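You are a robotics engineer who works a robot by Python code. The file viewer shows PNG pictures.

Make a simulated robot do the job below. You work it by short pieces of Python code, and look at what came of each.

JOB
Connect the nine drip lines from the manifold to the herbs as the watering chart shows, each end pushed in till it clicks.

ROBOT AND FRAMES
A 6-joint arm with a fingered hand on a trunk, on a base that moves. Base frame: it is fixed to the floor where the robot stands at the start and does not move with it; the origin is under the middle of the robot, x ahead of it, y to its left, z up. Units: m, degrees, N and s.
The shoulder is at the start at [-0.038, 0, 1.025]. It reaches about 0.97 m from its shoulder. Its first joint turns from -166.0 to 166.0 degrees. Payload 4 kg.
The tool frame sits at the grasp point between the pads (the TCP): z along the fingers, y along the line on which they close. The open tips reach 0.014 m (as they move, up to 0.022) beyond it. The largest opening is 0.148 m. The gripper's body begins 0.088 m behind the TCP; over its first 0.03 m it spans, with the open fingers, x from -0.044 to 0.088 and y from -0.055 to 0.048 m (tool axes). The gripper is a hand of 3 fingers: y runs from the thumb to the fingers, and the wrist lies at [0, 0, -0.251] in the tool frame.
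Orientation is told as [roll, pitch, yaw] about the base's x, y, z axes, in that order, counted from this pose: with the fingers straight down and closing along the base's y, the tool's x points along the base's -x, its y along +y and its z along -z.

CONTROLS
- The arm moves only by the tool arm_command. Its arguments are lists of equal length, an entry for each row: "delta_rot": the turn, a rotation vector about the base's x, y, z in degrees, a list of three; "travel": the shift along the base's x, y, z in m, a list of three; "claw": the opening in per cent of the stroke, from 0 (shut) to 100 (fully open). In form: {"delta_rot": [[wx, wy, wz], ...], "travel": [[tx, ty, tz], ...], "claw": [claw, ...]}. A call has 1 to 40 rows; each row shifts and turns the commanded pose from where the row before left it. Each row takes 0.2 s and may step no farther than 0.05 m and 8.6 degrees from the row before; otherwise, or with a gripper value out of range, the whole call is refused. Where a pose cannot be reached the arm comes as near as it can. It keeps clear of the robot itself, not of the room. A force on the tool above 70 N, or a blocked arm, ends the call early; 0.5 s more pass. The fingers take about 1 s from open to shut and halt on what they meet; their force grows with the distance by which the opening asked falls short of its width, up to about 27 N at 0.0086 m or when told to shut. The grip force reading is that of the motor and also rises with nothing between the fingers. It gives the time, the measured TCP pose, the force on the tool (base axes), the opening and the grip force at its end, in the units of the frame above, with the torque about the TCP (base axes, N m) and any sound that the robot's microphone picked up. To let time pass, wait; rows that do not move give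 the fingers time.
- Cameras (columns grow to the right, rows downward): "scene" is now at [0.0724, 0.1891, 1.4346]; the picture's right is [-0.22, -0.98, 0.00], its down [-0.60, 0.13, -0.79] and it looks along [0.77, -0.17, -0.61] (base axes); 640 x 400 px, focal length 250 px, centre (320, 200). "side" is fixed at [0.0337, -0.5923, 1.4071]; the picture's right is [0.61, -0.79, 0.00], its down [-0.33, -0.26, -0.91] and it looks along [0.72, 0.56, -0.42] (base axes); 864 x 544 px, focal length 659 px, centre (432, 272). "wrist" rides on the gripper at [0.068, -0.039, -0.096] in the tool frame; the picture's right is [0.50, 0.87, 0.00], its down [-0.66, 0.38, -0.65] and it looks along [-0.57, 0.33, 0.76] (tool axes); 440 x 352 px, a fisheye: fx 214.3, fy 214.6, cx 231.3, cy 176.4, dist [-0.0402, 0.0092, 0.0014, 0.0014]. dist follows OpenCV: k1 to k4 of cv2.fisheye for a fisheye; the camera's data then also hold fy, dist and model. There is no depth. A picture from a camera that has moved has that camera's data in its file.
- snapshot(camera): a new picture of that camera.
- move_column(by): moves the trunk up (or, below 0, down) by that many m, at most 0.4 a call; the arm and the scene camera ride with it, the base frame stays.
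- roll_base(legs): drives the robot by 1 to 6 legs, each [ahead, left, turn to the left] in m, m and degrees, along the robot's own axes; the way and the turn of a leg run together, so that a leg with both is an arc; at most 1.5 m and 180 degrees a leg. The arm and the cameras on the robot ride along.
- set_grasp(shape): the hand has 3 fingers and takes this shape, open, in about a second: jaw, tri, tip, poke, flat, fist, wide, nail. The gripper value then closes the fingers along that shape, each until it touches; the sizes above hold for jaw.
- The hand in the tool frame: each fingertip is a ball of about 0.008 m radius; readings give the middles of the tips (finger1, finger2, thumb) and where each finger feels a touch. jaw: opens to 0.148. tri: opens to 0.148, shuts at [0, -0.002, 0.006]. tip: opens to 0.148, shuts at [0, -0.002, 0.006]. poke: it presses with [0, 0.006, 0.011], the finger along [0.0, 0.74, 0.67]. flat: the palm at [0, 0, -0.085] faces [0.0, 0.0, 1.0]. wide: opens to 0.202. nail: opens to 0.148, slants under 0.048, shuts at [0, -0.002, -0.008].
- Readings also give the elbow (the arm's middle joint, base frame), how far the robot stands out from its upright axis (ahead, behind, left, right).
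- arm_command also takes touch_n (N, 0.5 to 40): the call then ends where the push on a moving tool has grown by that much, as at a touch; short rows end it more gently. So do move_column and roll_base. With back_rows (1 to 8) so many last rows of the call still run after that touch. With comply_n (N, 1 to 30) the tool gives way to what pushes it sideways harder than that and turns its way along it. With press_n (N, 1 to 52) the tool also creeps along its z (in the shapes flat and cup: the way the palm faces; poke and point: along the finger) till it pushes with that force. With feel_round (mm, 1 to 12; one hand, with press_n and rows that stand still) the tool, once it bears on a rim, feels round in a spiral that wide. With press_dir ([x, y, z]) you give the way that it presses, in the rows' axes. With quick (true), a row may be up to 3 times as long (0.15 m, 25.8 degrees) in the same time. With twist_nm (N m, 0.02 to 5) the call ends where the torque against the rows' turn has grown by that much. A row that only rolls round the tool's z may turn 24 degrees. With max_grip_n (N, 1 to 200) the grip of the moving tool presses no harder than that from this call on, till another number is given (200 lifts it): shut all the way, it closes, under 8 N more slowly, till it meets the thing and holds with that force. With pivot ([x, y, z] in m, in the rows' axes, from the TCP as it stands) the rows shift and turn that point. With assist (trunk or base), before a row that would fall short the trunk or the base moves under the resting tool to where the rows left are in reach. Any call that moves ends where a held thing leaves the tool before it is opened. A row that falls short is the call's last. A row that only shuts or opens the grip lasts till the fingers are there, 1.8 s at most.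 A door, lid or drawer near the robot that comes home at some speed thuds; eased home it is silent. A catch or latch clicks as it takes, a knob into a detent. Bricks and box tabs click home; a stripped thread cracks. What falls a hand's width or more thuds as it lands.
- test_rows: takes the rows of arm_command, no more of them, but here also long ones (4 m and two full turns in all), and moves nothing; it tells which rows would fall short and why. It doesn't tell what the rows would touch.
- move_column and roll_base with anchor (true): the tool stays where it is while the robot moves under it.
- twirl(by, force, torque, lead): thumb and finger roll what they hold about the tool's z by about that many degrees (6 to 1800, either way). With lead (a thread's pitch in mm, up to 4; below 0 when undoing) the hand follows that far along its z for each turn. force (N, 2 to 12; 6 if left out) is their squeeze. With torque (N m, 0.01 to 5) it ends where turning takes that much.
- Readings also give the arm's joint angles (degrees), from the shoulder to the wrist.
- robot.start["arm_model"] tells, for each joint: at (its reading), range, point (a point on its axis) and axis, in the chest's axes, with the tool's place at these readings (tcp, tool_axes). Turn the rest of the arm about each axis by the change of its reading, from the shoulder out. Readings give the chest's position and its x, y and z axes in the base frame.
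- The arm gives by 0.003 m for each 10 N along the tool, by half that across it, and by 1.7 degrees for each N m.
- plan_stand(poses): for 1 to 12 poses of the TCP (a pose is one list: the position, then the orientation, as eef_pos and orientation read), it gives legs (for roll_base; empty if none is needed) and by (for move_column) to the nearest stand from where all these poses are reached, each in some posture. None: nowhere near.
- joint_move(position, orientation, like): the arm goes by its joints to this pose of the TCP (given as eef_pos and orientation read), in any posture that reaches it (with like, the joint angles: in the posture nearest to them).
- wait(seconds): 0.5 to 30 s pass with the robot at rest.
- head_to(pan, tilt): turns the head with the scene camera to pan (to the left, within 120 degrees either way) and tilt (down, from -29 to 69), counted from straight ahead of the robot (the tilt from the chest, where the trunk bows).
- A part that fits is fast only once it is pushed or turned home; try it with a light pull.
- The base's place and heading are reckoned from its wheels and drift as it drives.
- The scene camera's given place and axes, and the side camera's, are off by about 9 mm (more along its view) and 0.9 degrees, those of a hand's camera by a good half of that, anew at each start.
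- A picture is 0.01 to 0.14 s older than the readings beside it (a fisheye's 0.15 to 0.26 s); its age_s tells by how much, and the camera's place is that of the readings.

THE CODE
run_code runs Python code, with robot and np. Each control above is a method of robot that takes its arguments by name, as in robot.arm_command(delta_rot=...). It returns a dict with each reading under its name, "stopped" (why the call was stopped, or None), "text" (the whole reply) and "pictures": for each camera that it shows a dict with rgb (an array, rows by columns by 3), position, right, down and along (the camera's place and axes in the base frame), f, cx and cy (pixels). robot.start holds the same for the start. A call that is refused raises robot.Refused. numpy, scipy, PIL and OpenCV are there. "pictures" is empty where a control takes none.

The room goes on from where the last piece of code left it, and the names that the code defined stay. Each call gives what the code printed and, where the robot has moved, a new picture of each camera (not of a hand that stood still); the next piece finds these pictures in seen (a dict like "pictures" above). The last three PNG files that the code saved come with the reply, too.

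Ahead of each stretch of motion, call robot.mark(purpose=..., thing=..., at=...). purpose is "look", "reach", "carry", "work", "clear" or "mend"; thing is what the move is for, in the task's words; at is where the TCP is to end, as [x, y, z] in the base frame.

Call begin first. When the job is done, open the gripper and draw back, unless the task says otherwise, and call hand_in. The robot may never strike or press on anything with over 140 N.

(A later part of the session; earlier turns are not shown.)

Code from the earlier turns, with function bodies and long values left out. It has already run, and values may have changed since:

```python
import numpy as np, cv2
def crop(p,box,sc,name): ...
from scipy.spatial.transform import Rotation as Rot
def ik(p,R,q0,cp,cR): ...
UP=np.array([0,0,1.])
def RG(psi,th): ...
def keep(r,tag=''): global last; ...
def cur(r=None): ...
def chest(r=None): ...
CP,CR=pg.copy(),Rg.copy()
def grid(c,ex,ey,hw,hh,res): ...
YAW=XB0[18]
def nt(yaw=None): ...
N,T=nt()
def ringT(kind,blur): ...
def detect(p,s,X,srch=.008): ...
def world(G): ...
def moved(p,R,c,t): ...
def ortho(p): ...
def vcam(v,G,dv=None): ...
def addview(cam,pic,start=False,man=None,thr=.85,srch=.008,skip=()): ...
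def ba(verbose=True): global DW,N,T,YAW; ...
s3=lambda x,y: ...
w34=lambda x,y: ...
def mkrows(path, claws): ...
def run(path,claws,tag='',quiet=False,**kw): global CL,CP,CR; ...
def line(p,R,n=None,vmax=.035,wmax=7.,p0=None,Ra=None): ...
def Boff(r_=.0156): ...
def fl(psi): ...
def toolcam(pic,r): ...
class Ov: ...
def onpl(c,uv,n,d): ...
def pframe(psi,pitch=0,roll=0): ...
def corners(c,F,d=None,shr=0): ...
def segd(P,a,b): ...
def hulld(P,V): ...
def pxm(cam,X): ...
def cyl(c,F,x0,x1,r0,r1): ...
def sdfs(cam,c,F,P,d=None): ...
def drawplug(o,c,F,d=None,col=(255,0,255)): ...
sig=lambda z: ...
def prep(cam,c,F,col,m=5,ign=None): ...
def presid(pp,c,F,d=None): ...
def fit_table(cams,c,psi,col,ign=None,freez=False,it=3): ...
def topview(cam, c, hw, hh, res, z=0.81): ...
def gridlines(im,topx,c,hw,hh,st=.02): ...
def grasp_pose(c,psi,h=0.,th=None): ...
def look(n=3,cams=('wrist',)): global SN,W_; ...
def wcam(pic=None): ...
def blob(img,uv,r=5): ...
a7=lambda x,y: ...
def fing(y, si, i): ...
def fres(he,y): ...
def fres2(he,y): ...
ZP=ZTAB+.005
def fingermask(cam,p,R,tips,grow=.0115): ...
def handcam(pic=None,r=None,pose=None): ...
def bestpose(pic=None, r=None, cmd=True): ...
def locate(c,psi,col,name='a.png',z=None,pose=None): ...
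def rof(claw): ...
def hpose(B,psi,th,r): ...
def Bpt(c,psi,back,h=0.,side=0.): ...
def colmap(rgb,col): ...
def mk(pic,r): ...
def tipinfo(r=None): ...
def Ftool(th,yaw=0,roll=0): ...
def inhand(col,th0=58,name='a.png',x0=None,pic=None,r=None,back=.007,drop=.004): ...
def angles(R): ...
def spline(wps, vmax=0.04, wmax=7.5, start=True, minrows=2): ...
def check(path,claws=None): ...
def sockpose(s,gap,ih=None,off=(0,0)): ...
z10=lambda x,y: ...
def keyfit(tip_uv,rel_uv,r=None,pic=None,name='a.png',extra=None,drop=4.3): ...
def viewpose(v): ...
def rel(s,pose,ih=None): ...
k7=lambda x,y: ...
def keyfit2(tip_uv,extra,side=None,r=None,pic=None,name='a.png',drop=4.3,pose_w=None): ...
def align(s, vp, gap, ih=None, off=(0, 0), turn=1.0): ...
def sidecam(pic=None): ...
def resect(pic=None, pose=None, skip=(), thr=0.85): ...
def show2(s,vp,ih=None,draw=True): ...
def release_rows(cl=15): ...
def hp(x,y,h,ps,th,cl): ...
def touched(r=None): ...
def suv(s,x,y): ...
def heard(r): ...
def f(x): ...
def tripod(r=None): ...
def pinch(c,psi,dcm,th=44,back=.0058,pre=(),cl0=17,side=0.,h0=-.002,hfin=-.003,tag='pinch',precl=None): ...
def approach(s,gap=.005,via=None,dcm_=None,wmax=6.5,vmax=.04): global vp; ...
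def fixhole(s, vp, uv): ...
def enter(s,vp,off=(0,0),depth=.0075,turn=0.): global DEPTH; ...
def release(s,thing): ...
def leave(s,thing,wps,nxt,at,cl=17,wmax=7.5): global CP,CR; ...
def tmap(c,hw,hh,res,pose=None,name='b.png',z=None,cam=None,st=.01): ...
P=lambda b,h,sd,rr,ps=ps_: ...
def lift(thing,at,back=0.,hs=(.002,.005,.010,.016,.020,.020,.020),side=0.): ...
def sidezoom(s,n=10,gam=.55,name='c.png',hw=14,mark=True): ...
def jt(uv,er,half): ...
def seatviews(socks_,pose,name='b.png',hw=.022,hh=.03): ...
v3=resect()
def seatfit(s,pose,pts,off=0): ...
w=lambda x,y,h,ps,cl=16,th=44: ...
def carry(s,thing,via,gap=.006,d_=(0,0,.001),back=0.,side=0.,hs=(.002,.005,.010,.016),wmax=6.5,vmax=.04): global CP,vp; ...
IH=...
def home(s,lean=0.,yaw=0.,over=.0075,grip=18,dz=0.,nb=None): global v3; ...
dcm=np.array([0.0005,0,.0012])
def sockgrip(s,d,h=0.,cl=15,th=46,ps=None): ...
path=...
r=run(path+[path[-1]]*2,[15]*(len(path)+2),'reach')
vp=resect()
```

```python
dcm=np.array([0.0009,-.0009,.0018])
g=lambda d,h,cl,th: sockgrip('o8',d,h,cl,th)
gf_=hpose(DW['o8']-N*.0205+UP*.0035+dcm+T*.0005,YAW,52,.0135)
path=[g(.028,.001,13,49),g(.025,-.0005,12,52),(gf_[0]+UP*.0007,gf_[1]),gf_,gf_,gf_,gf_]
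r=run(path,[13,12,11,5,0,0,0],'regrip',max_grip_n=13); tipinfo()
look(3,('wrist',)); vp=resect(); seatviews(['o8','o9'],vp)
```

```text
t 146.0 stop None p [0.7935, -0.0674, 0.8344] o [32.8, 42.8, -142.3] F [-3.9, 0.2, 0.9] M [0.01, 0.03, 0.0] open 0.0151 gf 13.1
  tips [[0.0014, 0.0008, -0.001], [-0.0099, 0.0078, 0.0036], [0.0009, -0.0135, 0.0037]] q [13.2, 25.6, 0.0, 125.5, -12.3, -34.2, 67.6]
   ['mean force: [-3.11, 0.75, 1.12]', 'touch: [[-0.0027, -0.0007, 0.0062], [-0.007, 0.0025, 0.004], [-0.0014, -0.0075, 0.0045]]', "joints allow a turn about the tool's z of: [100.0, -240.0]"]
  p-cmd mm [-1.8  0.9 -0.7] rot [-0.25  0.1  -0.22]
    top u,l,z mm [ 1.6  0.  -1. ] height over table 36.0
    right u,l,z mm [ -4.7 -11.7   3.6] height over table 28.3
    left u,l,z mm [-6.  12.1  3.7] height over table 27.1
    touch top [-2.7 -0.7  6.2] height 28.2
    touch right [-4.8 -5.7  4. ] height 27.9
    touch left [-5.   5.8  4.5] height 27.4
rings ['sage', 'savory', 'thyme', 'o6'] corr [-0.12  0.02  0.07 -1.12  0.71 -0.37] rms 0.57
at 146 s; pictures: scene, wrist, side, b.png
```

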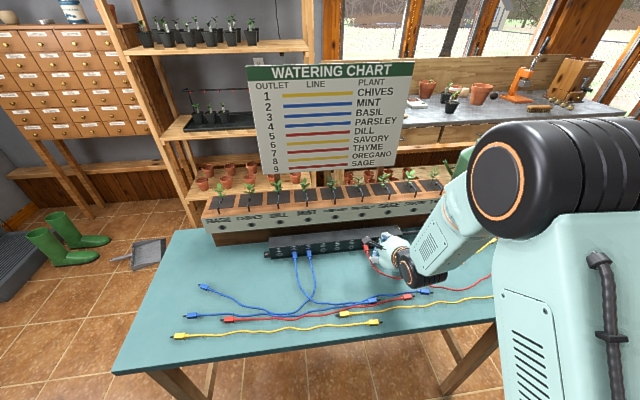

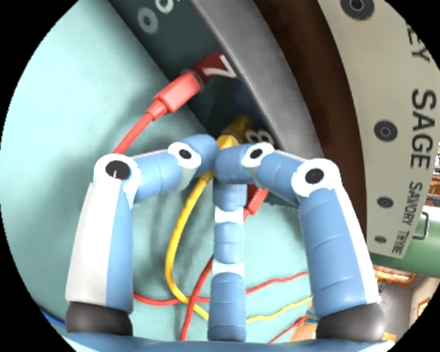

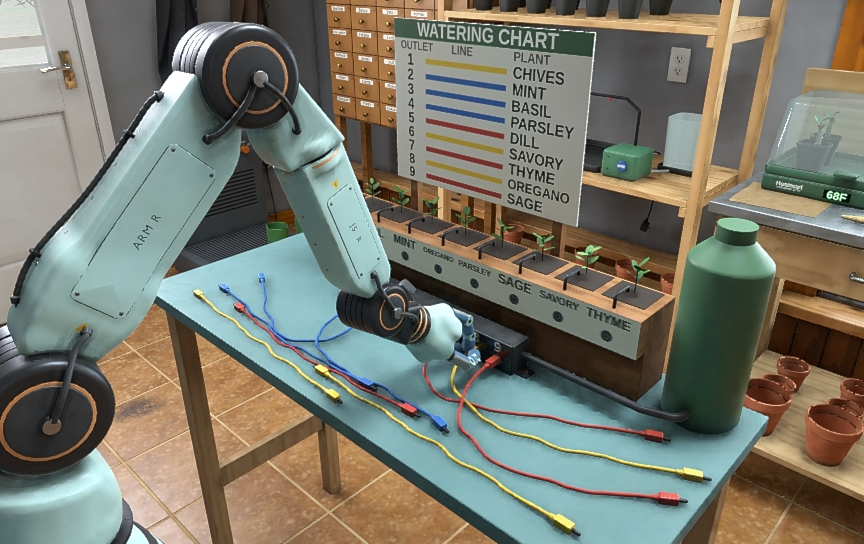

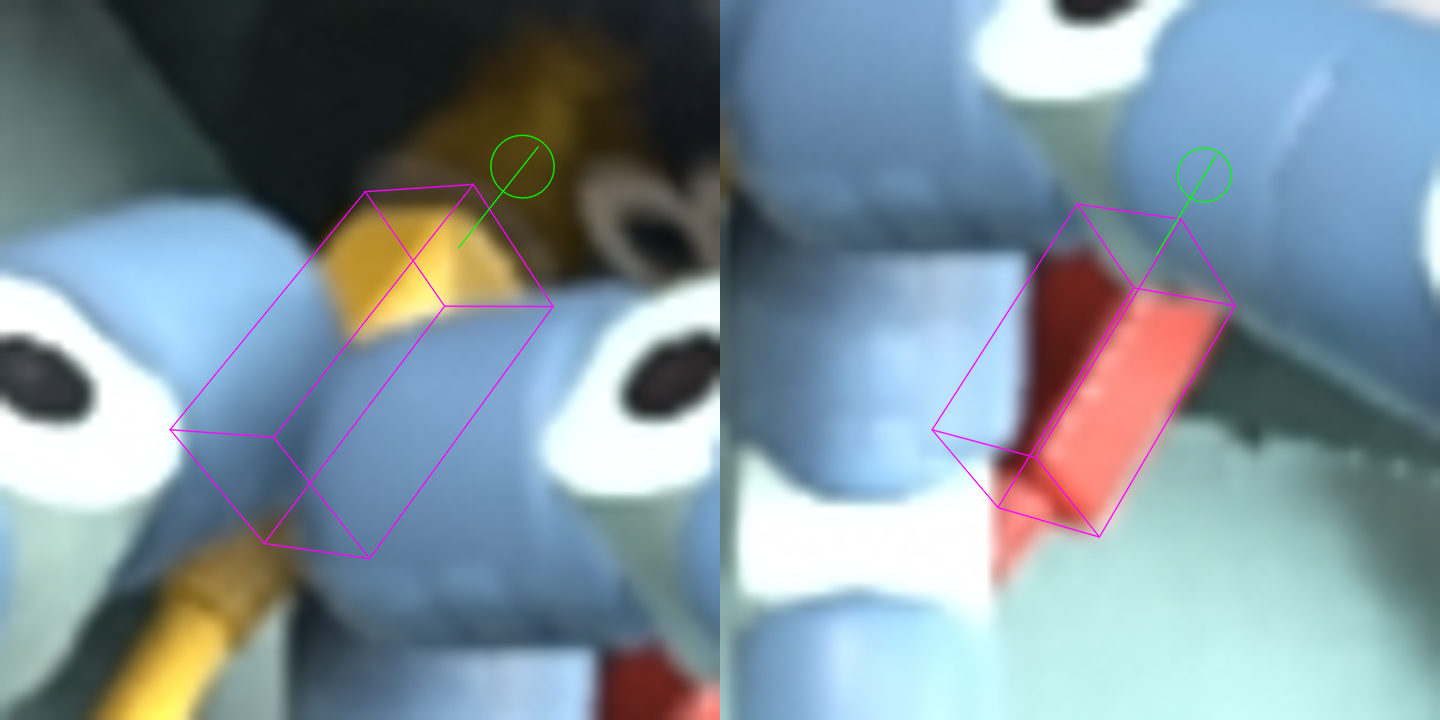

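```python
p0=CP.copy(); path=[(p0+N*d-UP*d*.12,CR) for d in (.0015,.003,.0045,.0058)]
r=run(path,[0]*4,'home',max_grip_n=18); tipinfo(); print('HEARD',heard(r))
look(4,('wrist',)); vp=resect(); seatviews(['o8','o9'],vp)
```

```text
t 147.2 stop None p [0.7966, -0.0672, 0.834] o [32.6, 42.6, -142.4] F [-11.4, 0.6, 3.3] M [0.0, 0.11, -0.02] open 0.0157 gf 17.4
  tips [[0.0012, -0.0001, -0.0016], [-0.0099, 0.0073, 0.0039], [0.0009, -0.0135, 0.0037]] q [13.1, 25.8, 0.0, 124.9, -12.3, -33.5, 67.7]
   ['touch: [[-0.0031, -0.001, 0.0049], [-0.0065, 0.0021, 0.0037], [-0.0019, -0.0073, 0.0038]]', "joints allow a turn about the tool's z of: [100.0, -240.0]"]
  p-cmd mm [-4.5  1.6 -0.4] rot [-0.26  0.35 -0.18]
    top u,l,z mm [ 1.   0.7 -1.6] height over table 35.5
    right u,l,z mm [ -4.9 -11.3   3.9] height over table 27.5
    left u,l,z mm [-6.  12.1  3.7] height over table 26.7
    touch top [-3.2 -0.7  4.9] height 28.2
    touch right [-4.6 -5.1  3.7] height 27.8
    touch left [-5.3  5.4  3.8] height 27.2
HEARD False
rings ['sage', 'savory', 'thyme', 'o6'] corr [-0.11  0.    0.01 -1.68  0.28 -0.43] rms 0.66
at 147 s; pictures: scene, wrist, side, b.png
```

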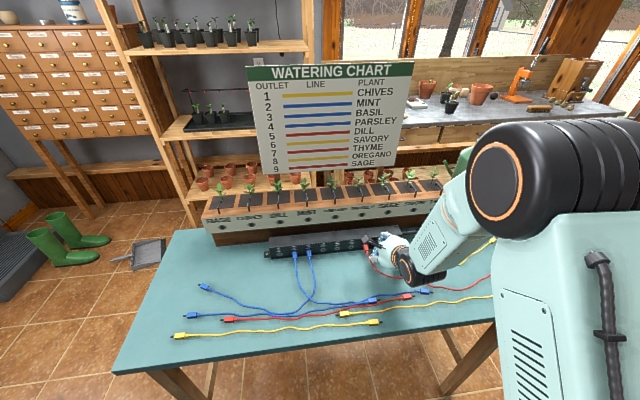

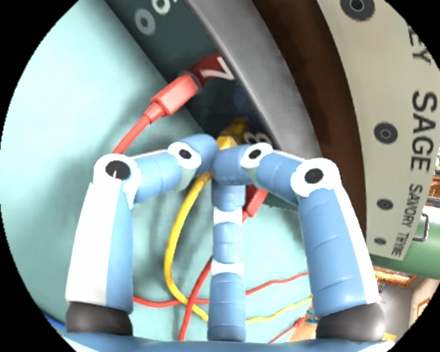

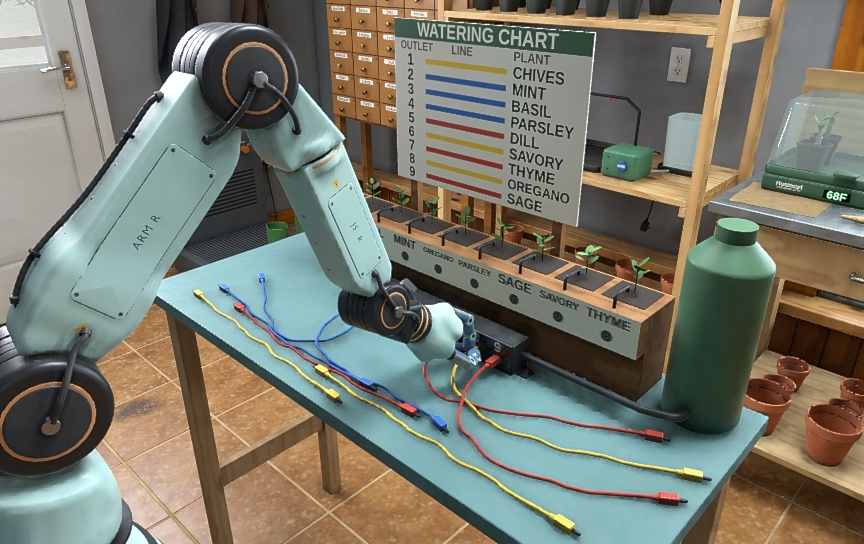

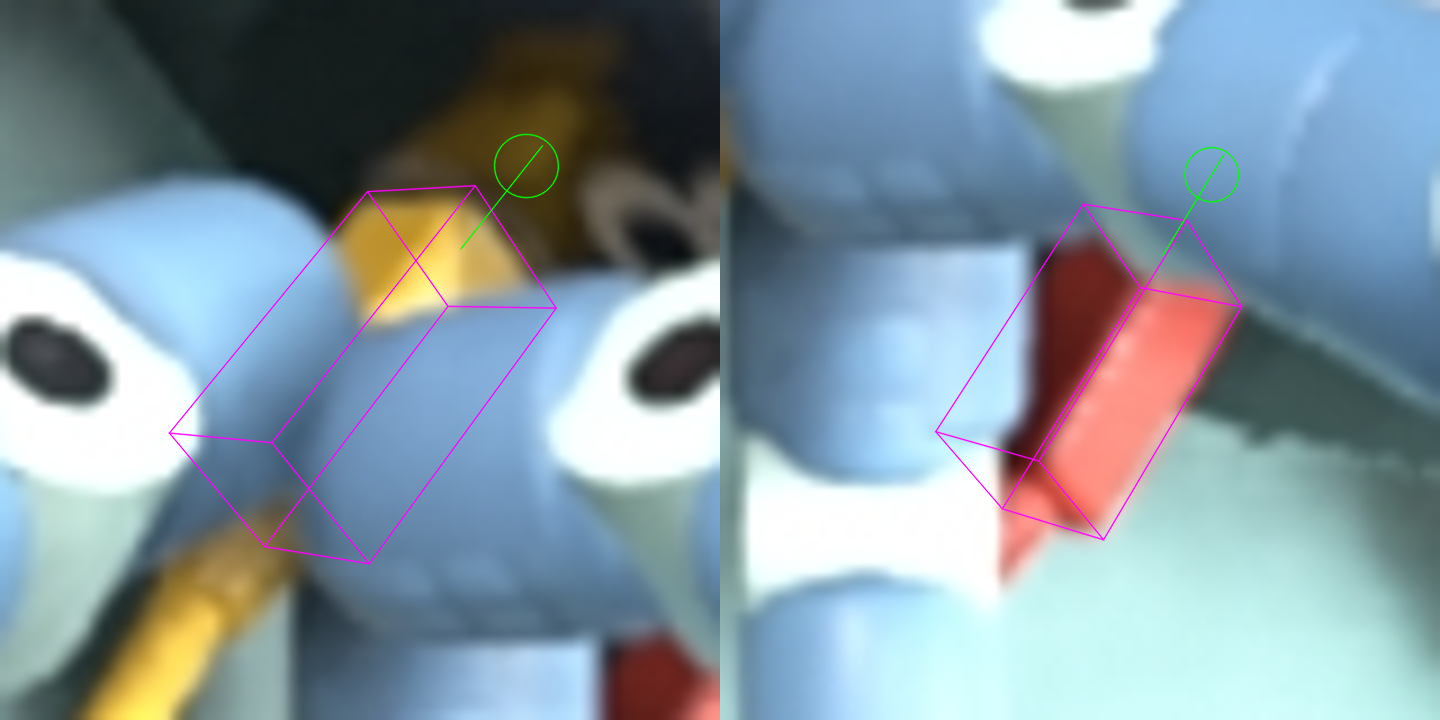

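```python
look(10,('side','scene'))
tmap((.66,.03),.27,.13,.0003,cam=sidecam(),name='b.png',st=.02)
tmap((.68,.36),.20,.13,.0003,cam=sidecam(),name='a.png',st=.02)
crop(SN['scene'],(150,230,450,360),6,'c.png')
```

```text
at 147 s; pictures: b.png, a.png, c.png
```

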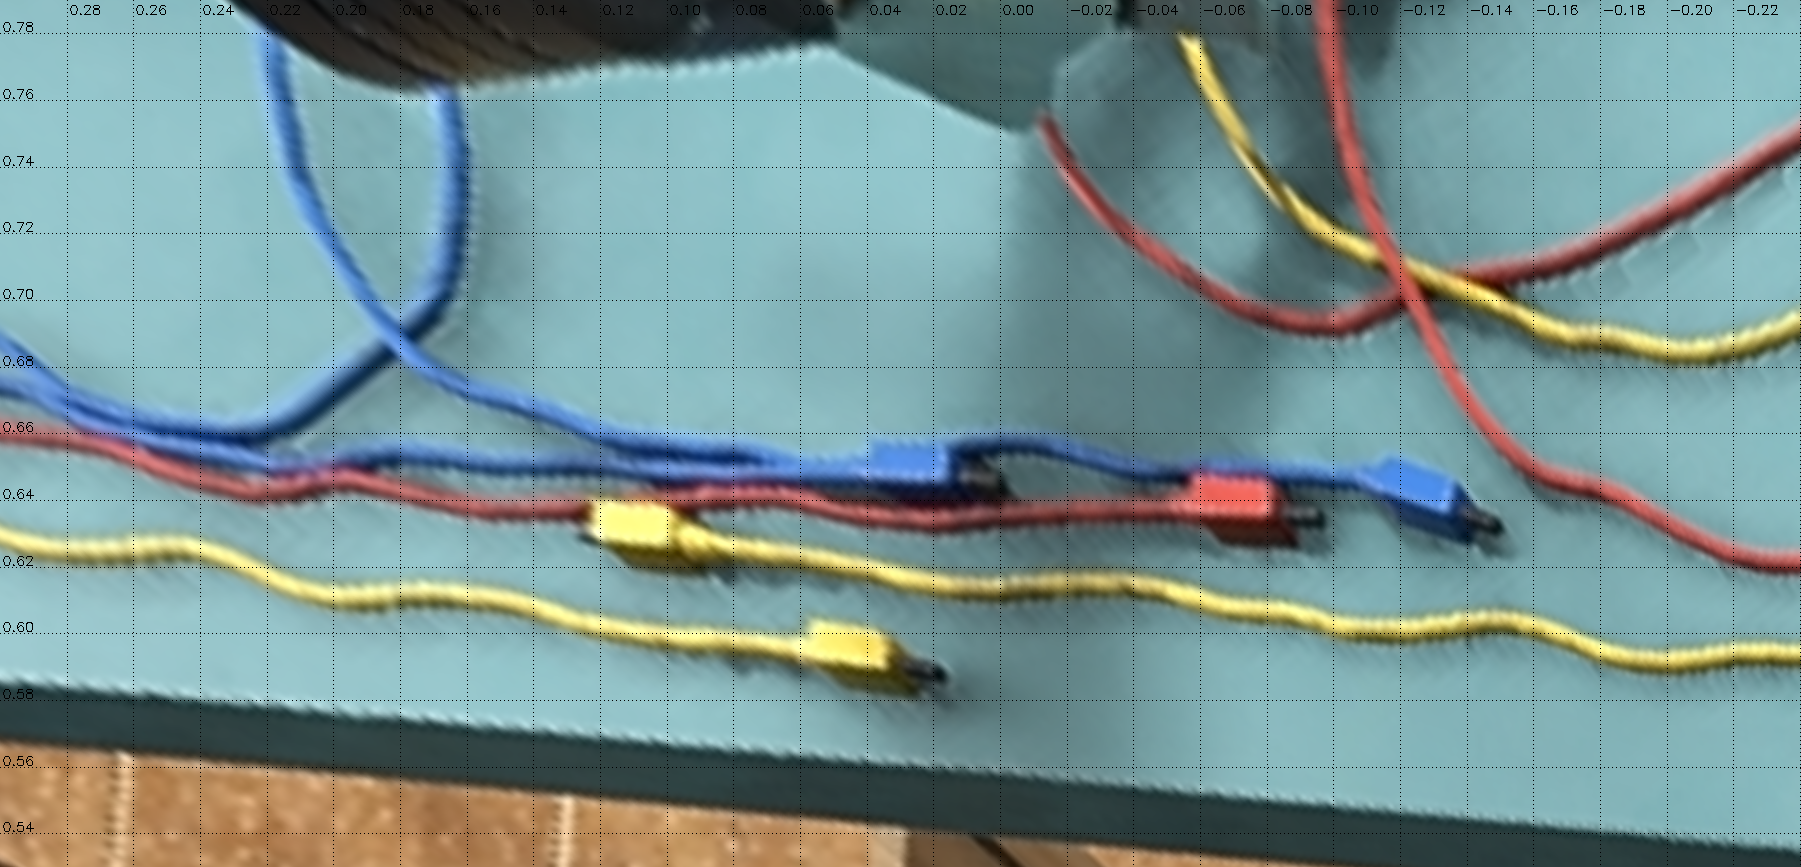

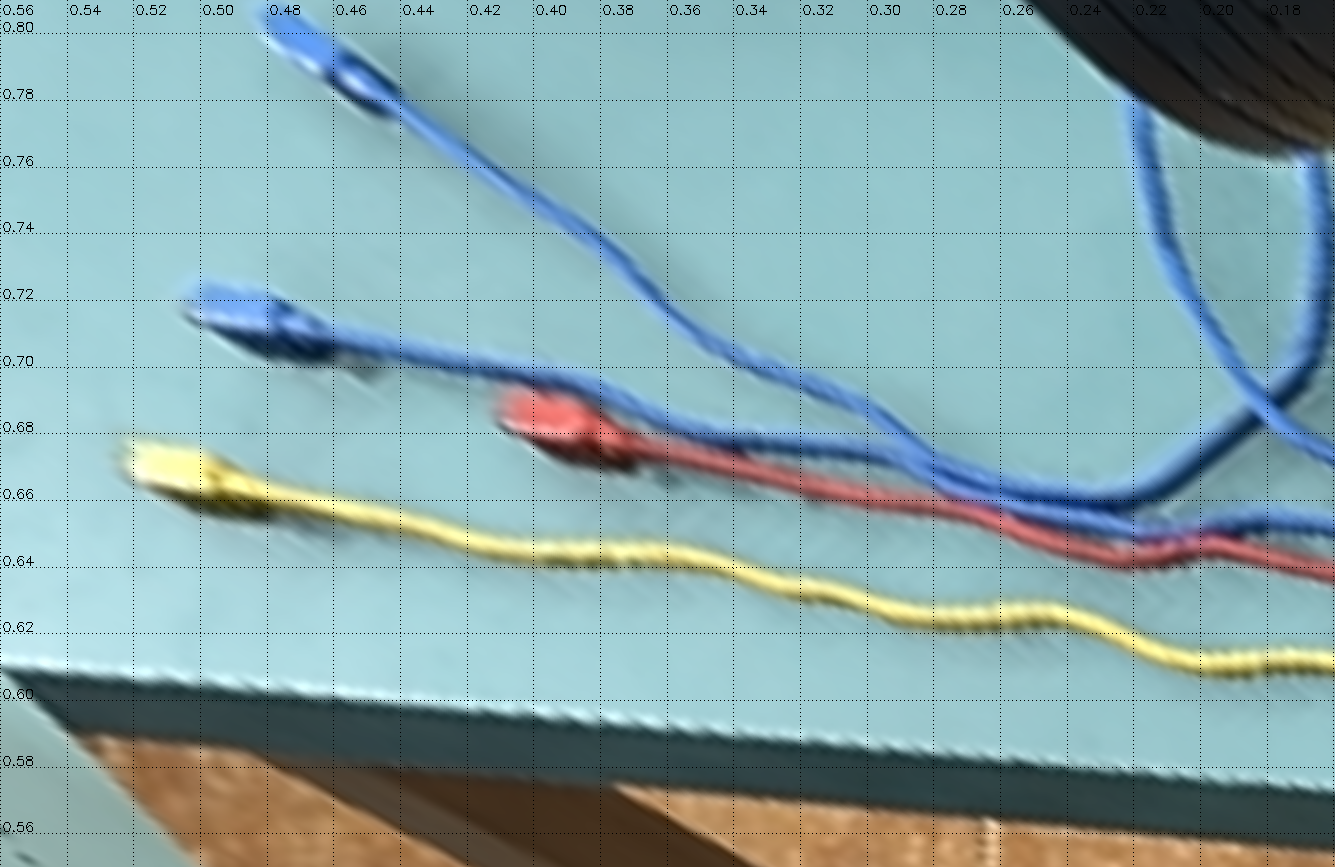

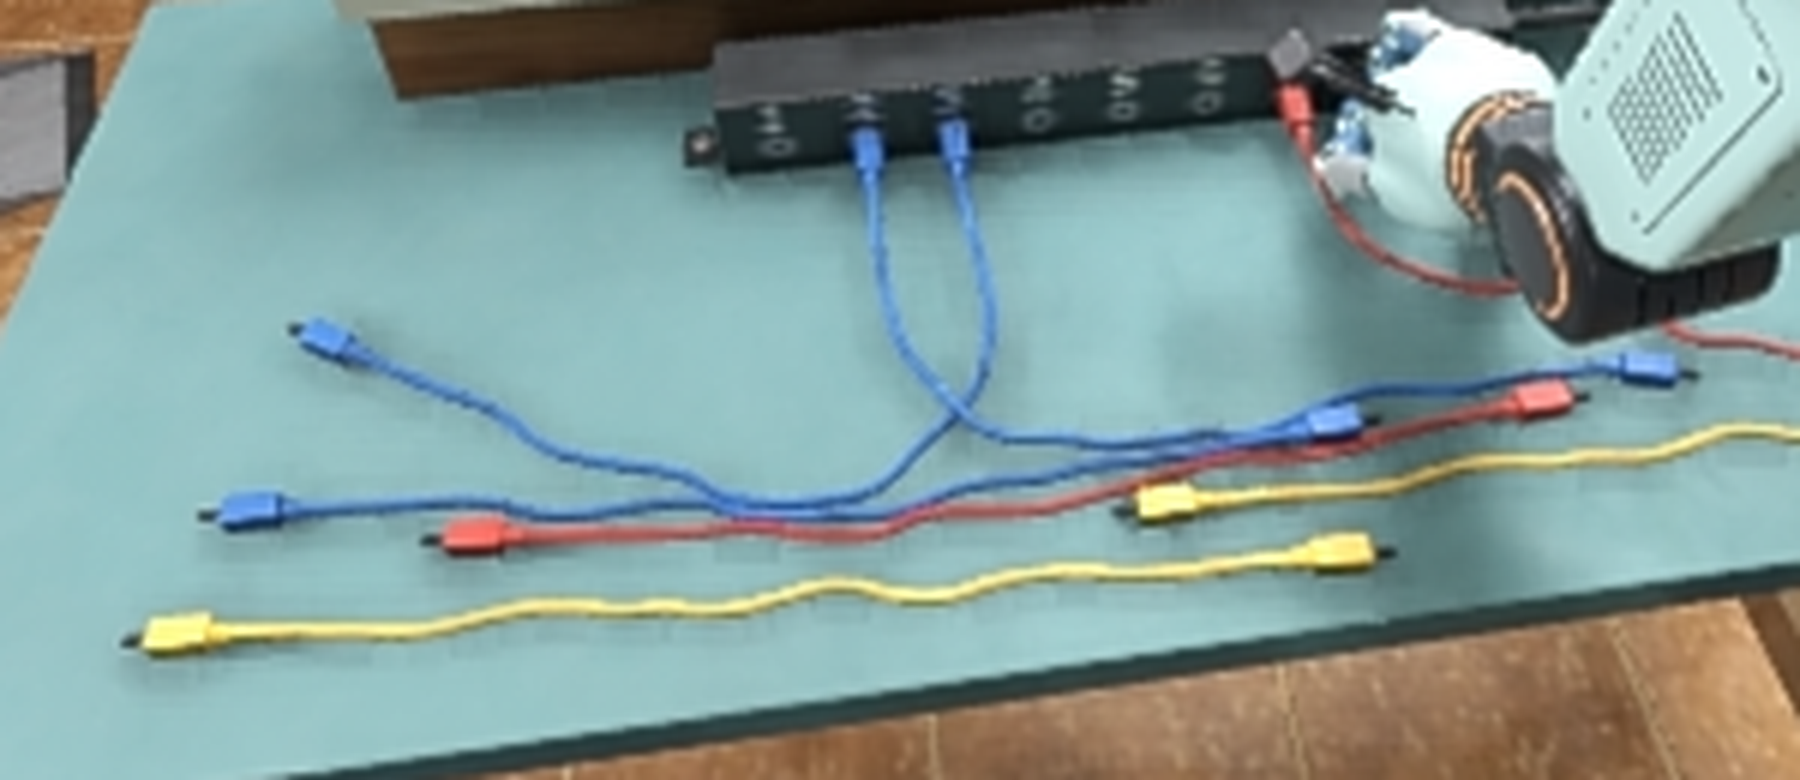

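```python
q=np.array(last['joint angles'],float)
for th in (44,50):
  for s in ['sage','pars','oreg','mint','dill','chives','basil','savory','thyme']:
    R=RG(YAW-1,th); p=DW[s]-R@IH['tip']
    q_=np.array(last['joint angles'],float)
    for pp,RR in line(p,R,n=30): q_,e=ik(pp,RR,q_,*chest())
    print(th,s,np.round(q_),np.round(e,4))
print(robot.start['arm_model'])
```

```text
44 sage [ 17.  18.   0. 110. -75.  -9. 130.] 0.0
44 pars [  6.  17.   0. 111.  -3.  -3.  64.] 0.0
44 oreg [ -5.  18.   0. 110.  77.  -9.  -9.] 0.0
44 mint [-15.  21.   0. 105.  94. -17. -20.] 0.0
44 dill [-24.  26.   0.  97. 104. -25. -25.] 0.0
44 chives [-32.  32.   0.  86. 112. -32. -30.] 0.0
44 basil [-38.  41.   0.  70. 120. -41. -37.] 0.0
44 savory [ 27.  22.   0. 105. -91. -17. 140.] 0.0
44 thyme [  36.   27.    0.   97. -102.  -25.  146.] 0.0
50 sage [ 17.  19.   0. 114. -36. -16.  91.] 0.0
50 pars [  6.  18.   0. 116.   0. -14.  61.] 0.0
50 oreg [ -5.  18.   0. 114.  38. -16.  30.] 0.0
50 mint [-16.  21.   0. 109.  64. -21.  10.] 0.0
50 dill [-25.  26.   0. 102.  81. -27.  -3.] 0.0
50 chives [-33.  32.   0.  91.  95. -33. -13.] 0.0
50 basil [-39.  40.   0.  75. 105. -40. -22.] 0.0
50 savory [ 27.  22.   0. 110. -62. -21. 110.] 0.0
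50 thyme [ 37.  27.   0. 102. -79. -27. 123.] 0.0
{'at': [-8.33, 2.15, 0.0, 71.13, -1.57, 95.99, -81.98], 'range': [[-164.0, 164.0], [-84.0, 118.0], [0.0, 0.0], [2.0, 147.0], [-164.0, 164.0], [-115.0, 115.0], [-172.0, 172.0]], 'point': [[0.03, 0.0, -0.1675], [0.03, 0.0, 0.0], [0.0342, 0.0006, 0.1122], [0.0815, 0.0075, 0.3727], [0.1755, 0.0213, 0.4409], [0.3982, 0.0539, 0.5085], [0.4114, 0.0539, 0.4397]], 'axis': [[0.0, 0.0, -1.0], [-0.1449, 0.9894, 0.0], [0.0, 0.0, 0.0], [-0.1449, 0.9894, 0.0], [0.9477, 0.1388, 0.2876], [-0.137, 0.9902, -0.0262], [0.1879, 0.0, -0.9822]], 'slides': [False, False, False, False, False, False, False], 'tcp': [0.4453, 0.0539, 0.2623], 'tool_axes': [[-0.9822, 0.0001, -0.1879], [0.0001, 1.0, 0.0], [0.1879, 0.0, -0.9822]]}
at 147 s; pictures: none, as the robot has not moved
```

```python
path,cls=release('o8',"yellow drip line")
r=run(path,[9,13,15,15],'release',quiet=True,max_grip_n=10); print('released',r['stopped'],r['ft_force'],heard(r))
r=keep(robot.move_column(by=.09),'column'); print(r['text']); CP,CR=cur(r)
for th in (44,):
  for s in ['sage','pars','oreg','mint','dill','chives','basil','savory','thyme']:
    R=RG(YAW-1,th); p=DW[s]-R@IH['tip']
    q_=np.array(last['joint angles'],float)
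    for pp,RR in line(p,R,n=30): q_,e=ik(pp,RR,q_,*chest())
    print(th,s,np.round(q_),np.round(e,4))
look(4,('wrist','side')); vp=resect(); print(np.round((CP-vp[0])*1000,1)); seatviews(['o7','o8'],vp); tmap((.72,-.05),.16,.13,.0003,name='a.png',st=.02)
```

```text
released None [0.9, -0.8, 0.5] False
time: 150.0
eef_pos: [0.7812, -0.0663, 0.9322]
orientation: [32.9, 42.7, -142.3]
ft_force: [-0.5, 0.7, 0.5]
moment: [0.01, 0.0, 0.01]
opening: 0.021
gripper_force: 0.0
shape: tip
fingertips: [[0.0157, 0.0083, 0.006], [-0.0164, 0.009, 0.006], [-0.0001, -0.0191, 0.006]]
joint angles: [13.7, 24.9, 0.0, 129.6, -12.3, -35.0, 66.7]
elbow: [0.4546, -0.0047, 1.4034]
trunk travel left (down, up): [-0.265, 0.052]
robot x, y, heading: [0.2464, 0.0446, 0.1]
stands out: [0.559, 0.287, 0.352, 0.26]
chest position: [0.1907, 0.0409, 1.1159]
chest axes: [[0.9897, 0.0053, -0.1432], [-0.0054, 1.0, -0.0001], [0.1432, 0.0008, 0.9897]]
head pan, tilt: [-12.5, 37.9]
44 sage [ 16.  30.   0. 113. -30. -17.  83.] 0.0
44 pars [  6.  29.   0. 115.   0. -16.  61.] 0.0
44 oreg [ -5.  30.   0. 113.  31. -17.  38.] 0.0
44 mint [-15.  32.   0. 109.  57. -19.  18.] 0.0
44 dill [-24.  36.   0. 101.  79. -23.   2.] 0.0
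44 chives [-31.  41.   0.  90.  96. -29. -11.] 0.0
44 basil [-38.  49.   0.  75. 110. -35. -22.] 0.0
44 savory [ 26.  32.   0. 108. -56. -20. 103.] 0.0
44 thyme [ 35.  37.   0. 101. -77. -23. 118.] 0.0
rings ['pars'] corr [-0.03  0.09  0.04 -1.29  0.19 -2.08] rms 1.12
[ 1.6 -1.   1.2]
at 150 s; pictures: scene, wrist, side, b.png, a.png
```

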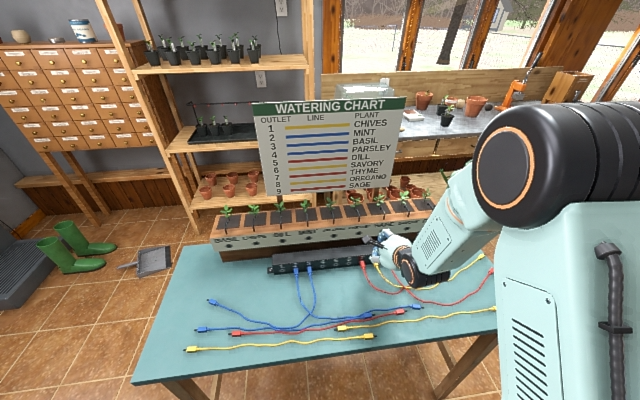

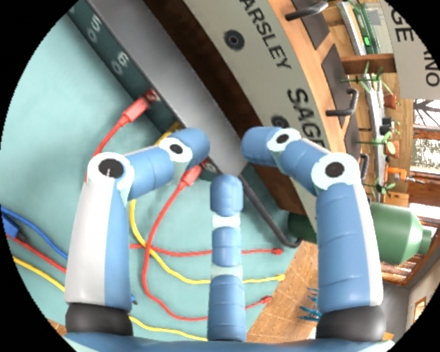

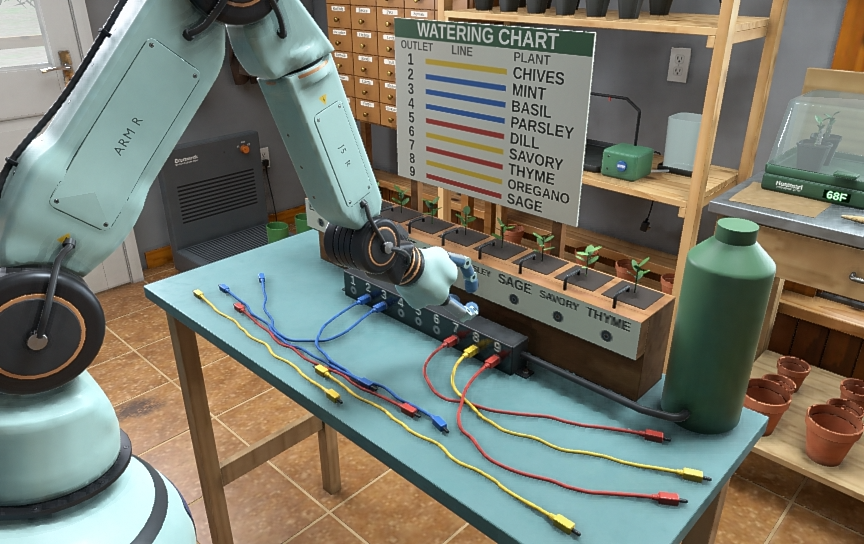

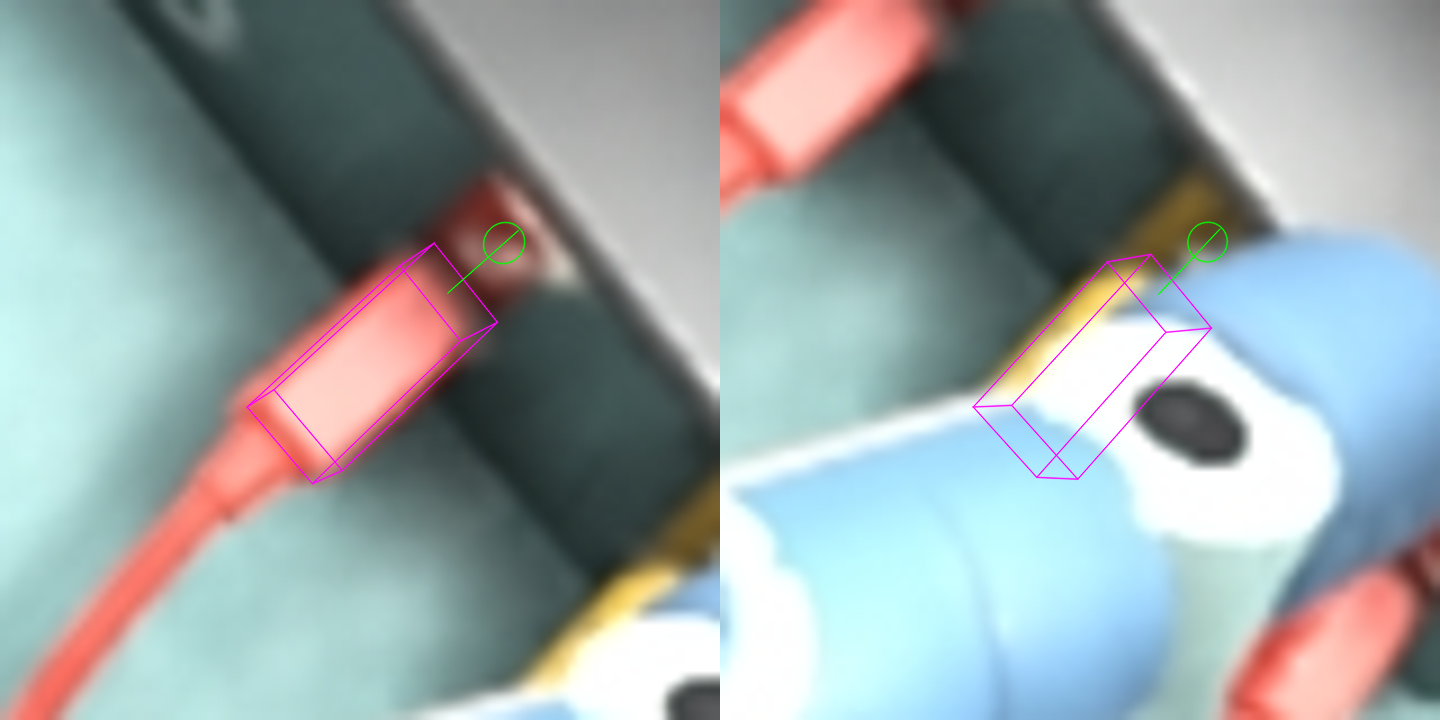

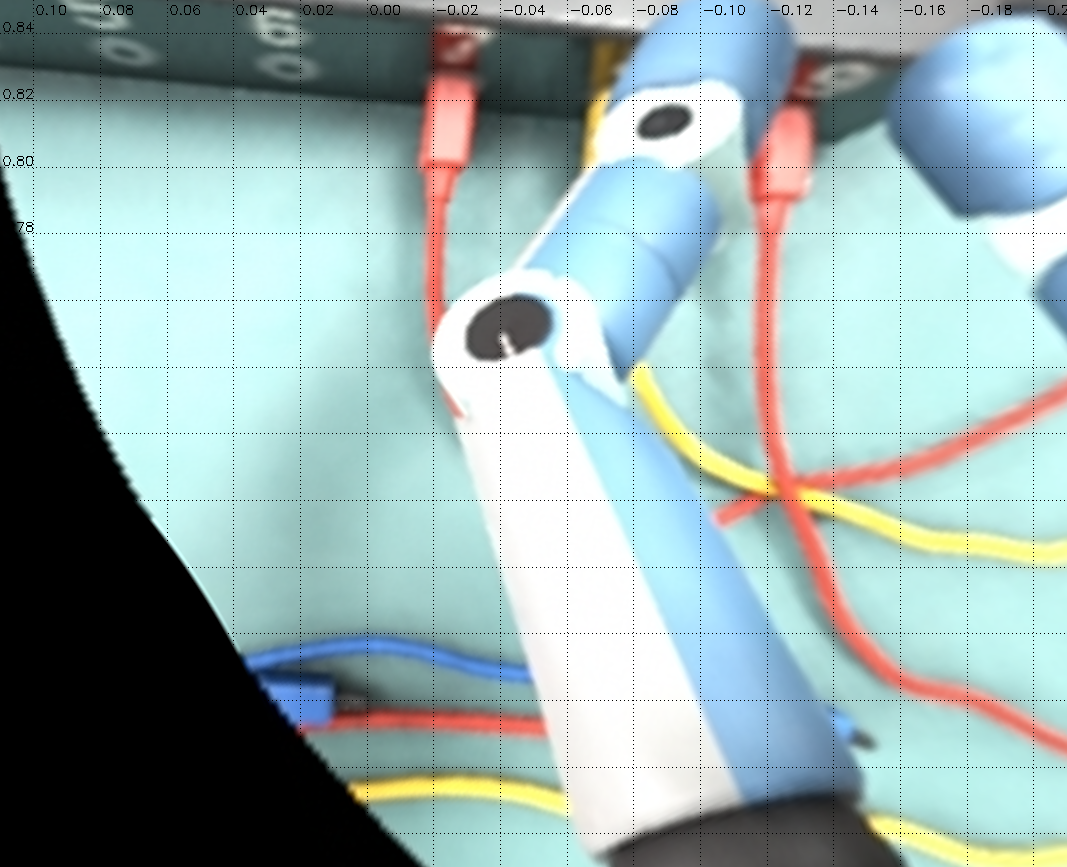

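```python
def hover(c,ps,thing,via=(),back=.012,h=.014,cl=16,col=None,wmax=7.5,th=44,d_=(0,0,.001)):
    global vp,dcm
    hv=hpose(Bpt(c,ps,back,h),ps,th,rof(cl))[0]+np.array(d_)
    robot.mark(purpose="reach",thing=thing,at=[float(v) for v in hv])
    path=spline(list(via)+[(hv,ps,th)],wmax=wmax); check(path)
    r=run(path+[path[-1]]*2,[cl]*(len(path)+2),'reach'); look(3,('wrist','side'))
    vp=resect(pose=bestpose()); out=locate(c,ps,col,pose=vp); dcm=out[2]; tmap(c[:2],.07,.06,.00015); return out[:2]
cB,psB=hover(np.array([.638,-.129,ZP]),-108,"blue drip line end",via=[(np.array([.70,-.10,.89]),-55,46)],col='B')
```

```text
17 rows: every row is in reach
fingertips at the last pose, as now bent (base frame): [[0.637, -0.137, 0.845], [0.628, -0.113, 0.826], [0.659, -0.123, 0.826]]
  qmin [ -3.  24.   0. 108.  -8. -54.  34.] qmax [ 13.  42.   0. 133. 126. -35.  65.] max step [ 2.  2.  0.  3. 13.  2.  4.]
t 153.8 stop None p [0.6429, -0.1198, 0.8369] o [25.8, 37.1, 111.0] F [-0.4, -0.8, 0.0] M [0.04, -0.01, -0.01] open 0.0225 gf 0.0
  tips [[0.0167, 0.0099, 0.0063], [-0.0177, 0.0089, 0.0065], [0.0007, -0.0196, 0.0063]] q [-0.3, 41.6, 0.0, 108.3, 125.4, -54.2, 34.3]
   ['mean force: [0.49, 0.05, -0.14]', "joints allow a turn about the tool's z of: [130.0, -200.0]"]
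  p-cmd mm [2.1 0.6 0.8] rot [-0.12 -0.02  0.23]
rings [] corr [0. 0. 0. 0. 0. 0.] rms 0.0
plug [ 0.6377 -0.1292  0.8053] -107.3 err 0.063 cmd-pose mm [-1.4 -0.5 -0.3]
at 154 s; pictures: scene, wrist, side, a.png, b.png
```

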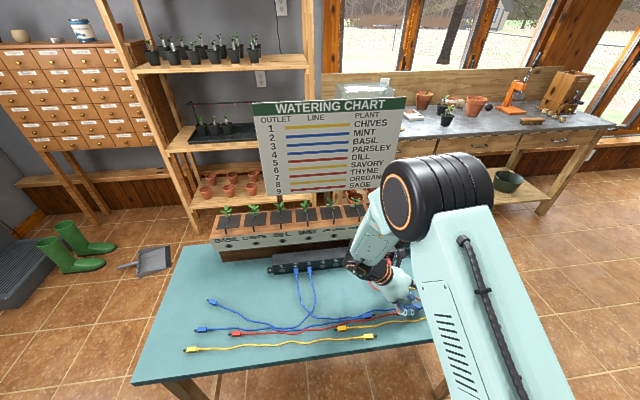

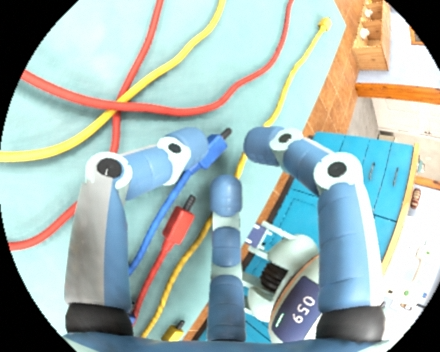

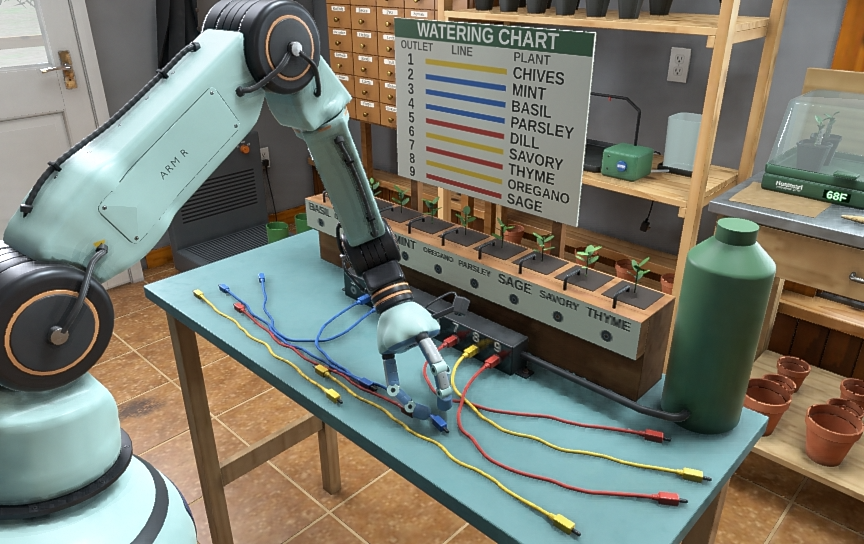

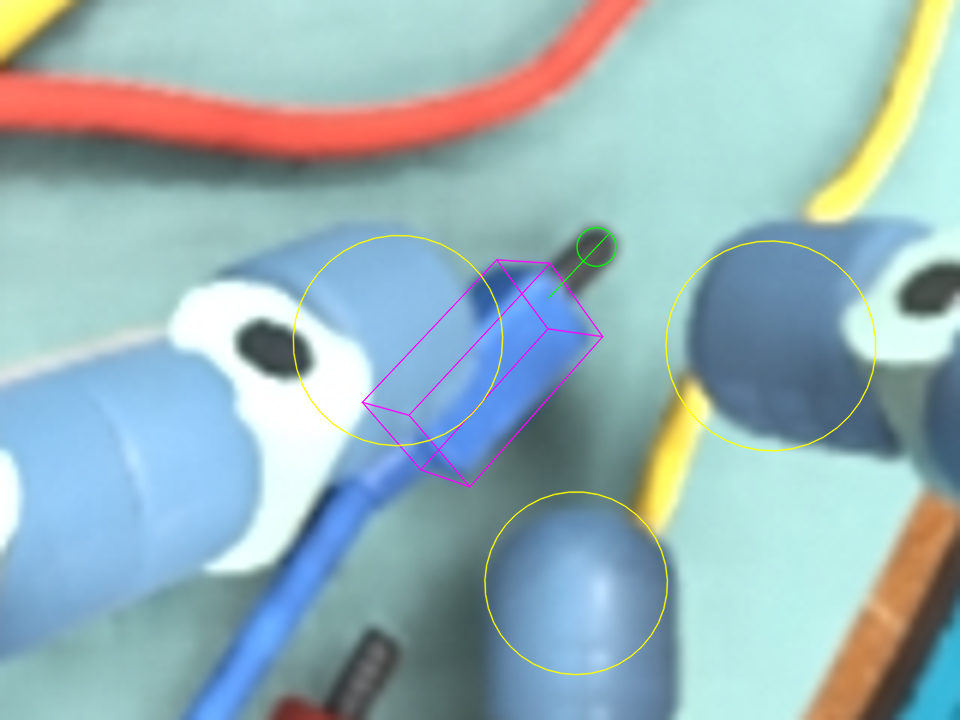

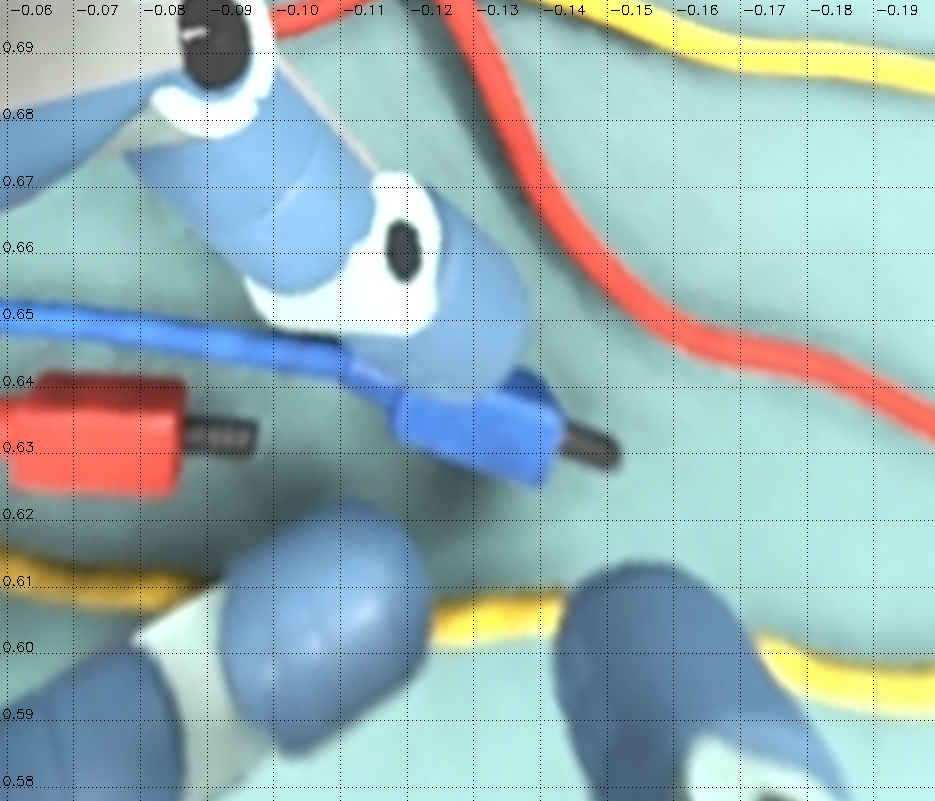

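```python
def grab(c,ps,thing,cl=16,dz=.0006,hfin=-.0028,pre=((.009,.008),(.007,.003)),back=.0058,side=0.,th=44):
    robot.mark(purpose="reach",thing=thing,at=[float(v) for v in hpose(Bpt(c,ps,back,-.003),ps,th,.0162)[0]])
    d=dcm+UP*dz
    pre=[hpose(Bpt(c,ps,b,h,side)+d,ps,th,rof(cl)) for b,h in pre]
    ok=pinch(c,ps,d,pre=pre,cl0=cl,hfin=hfin,back=back,side=side,th=th); print(ok)
    look(3,('wrist',)); Ov(handcam(),(165,115,275,205),10).save('a.png'); return ok
ok=grab(cB,psB,"blue drip line end")
```

```text
t 156.5 stop None p [0.6403, -0.1249, 0.8185] o [25.8, 37.1, 111.5] F [0.0, 0.2, 0.6] M [-0.03, -0.03, 0.0] open 0.016 gf 8.0
  tips [[0.0058, 0.0021, 0.0008], [-0.0095, 0.0077, 0.004], [0.0006, -0.0141, 0.0043]] q [0.3, 43.9, 0.0, 108.4, 123.1, -52.5, 36.4]
   ['mean force: [0.0, 0.15, 0.67]', 'touch: [[-0.0012, 0.0051, 0.0101], [-0.0074, 0.0021, 0.0042], [-0.0016, -0.0077, 0.0046]]', "joints allow a turn about the tool's z of: [130.0, -210.0]"]
  p-cmd mm [2.7 0.9 1.2] rot [-0.12 -0.02 -0.01]
    top u,l,z mm [6.1 1.1 0.8] height over table 21.9
    right u,l,z mm [ -4.4 -11.4   4. ] height over table 12.3
    left u,l,z mm [-6.5 12.5  4.3] height over table 10.6
    touch top [ 1.5 -5.  10.1] height 12.0
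    touch right [-5.4 -5.5  4.2] height 11.4
    touch left [-5.2  5.9  4.6] height 11.3
gf 10.3 F [-0.2, 0.2, 0.9] open 0.0153
    top u,l,z mm [ 3.2 -0.1  0.2] height over table 20.4
    right u,l,z mm [ -5.6 -12.3   4.3] height over table 11.3
    left u,l,z mm [-6.7 11.   4.3] height over table 10.6
    touch top [-0.3 -2.5  7.1] height 13.0
    touch right [-6.1 -6.5  4.2] height 11.1
    touch left [-6.6  5.4  4.4] height 10.6
True
at 157 s; pictures: scene, wrist, side, a.png
```

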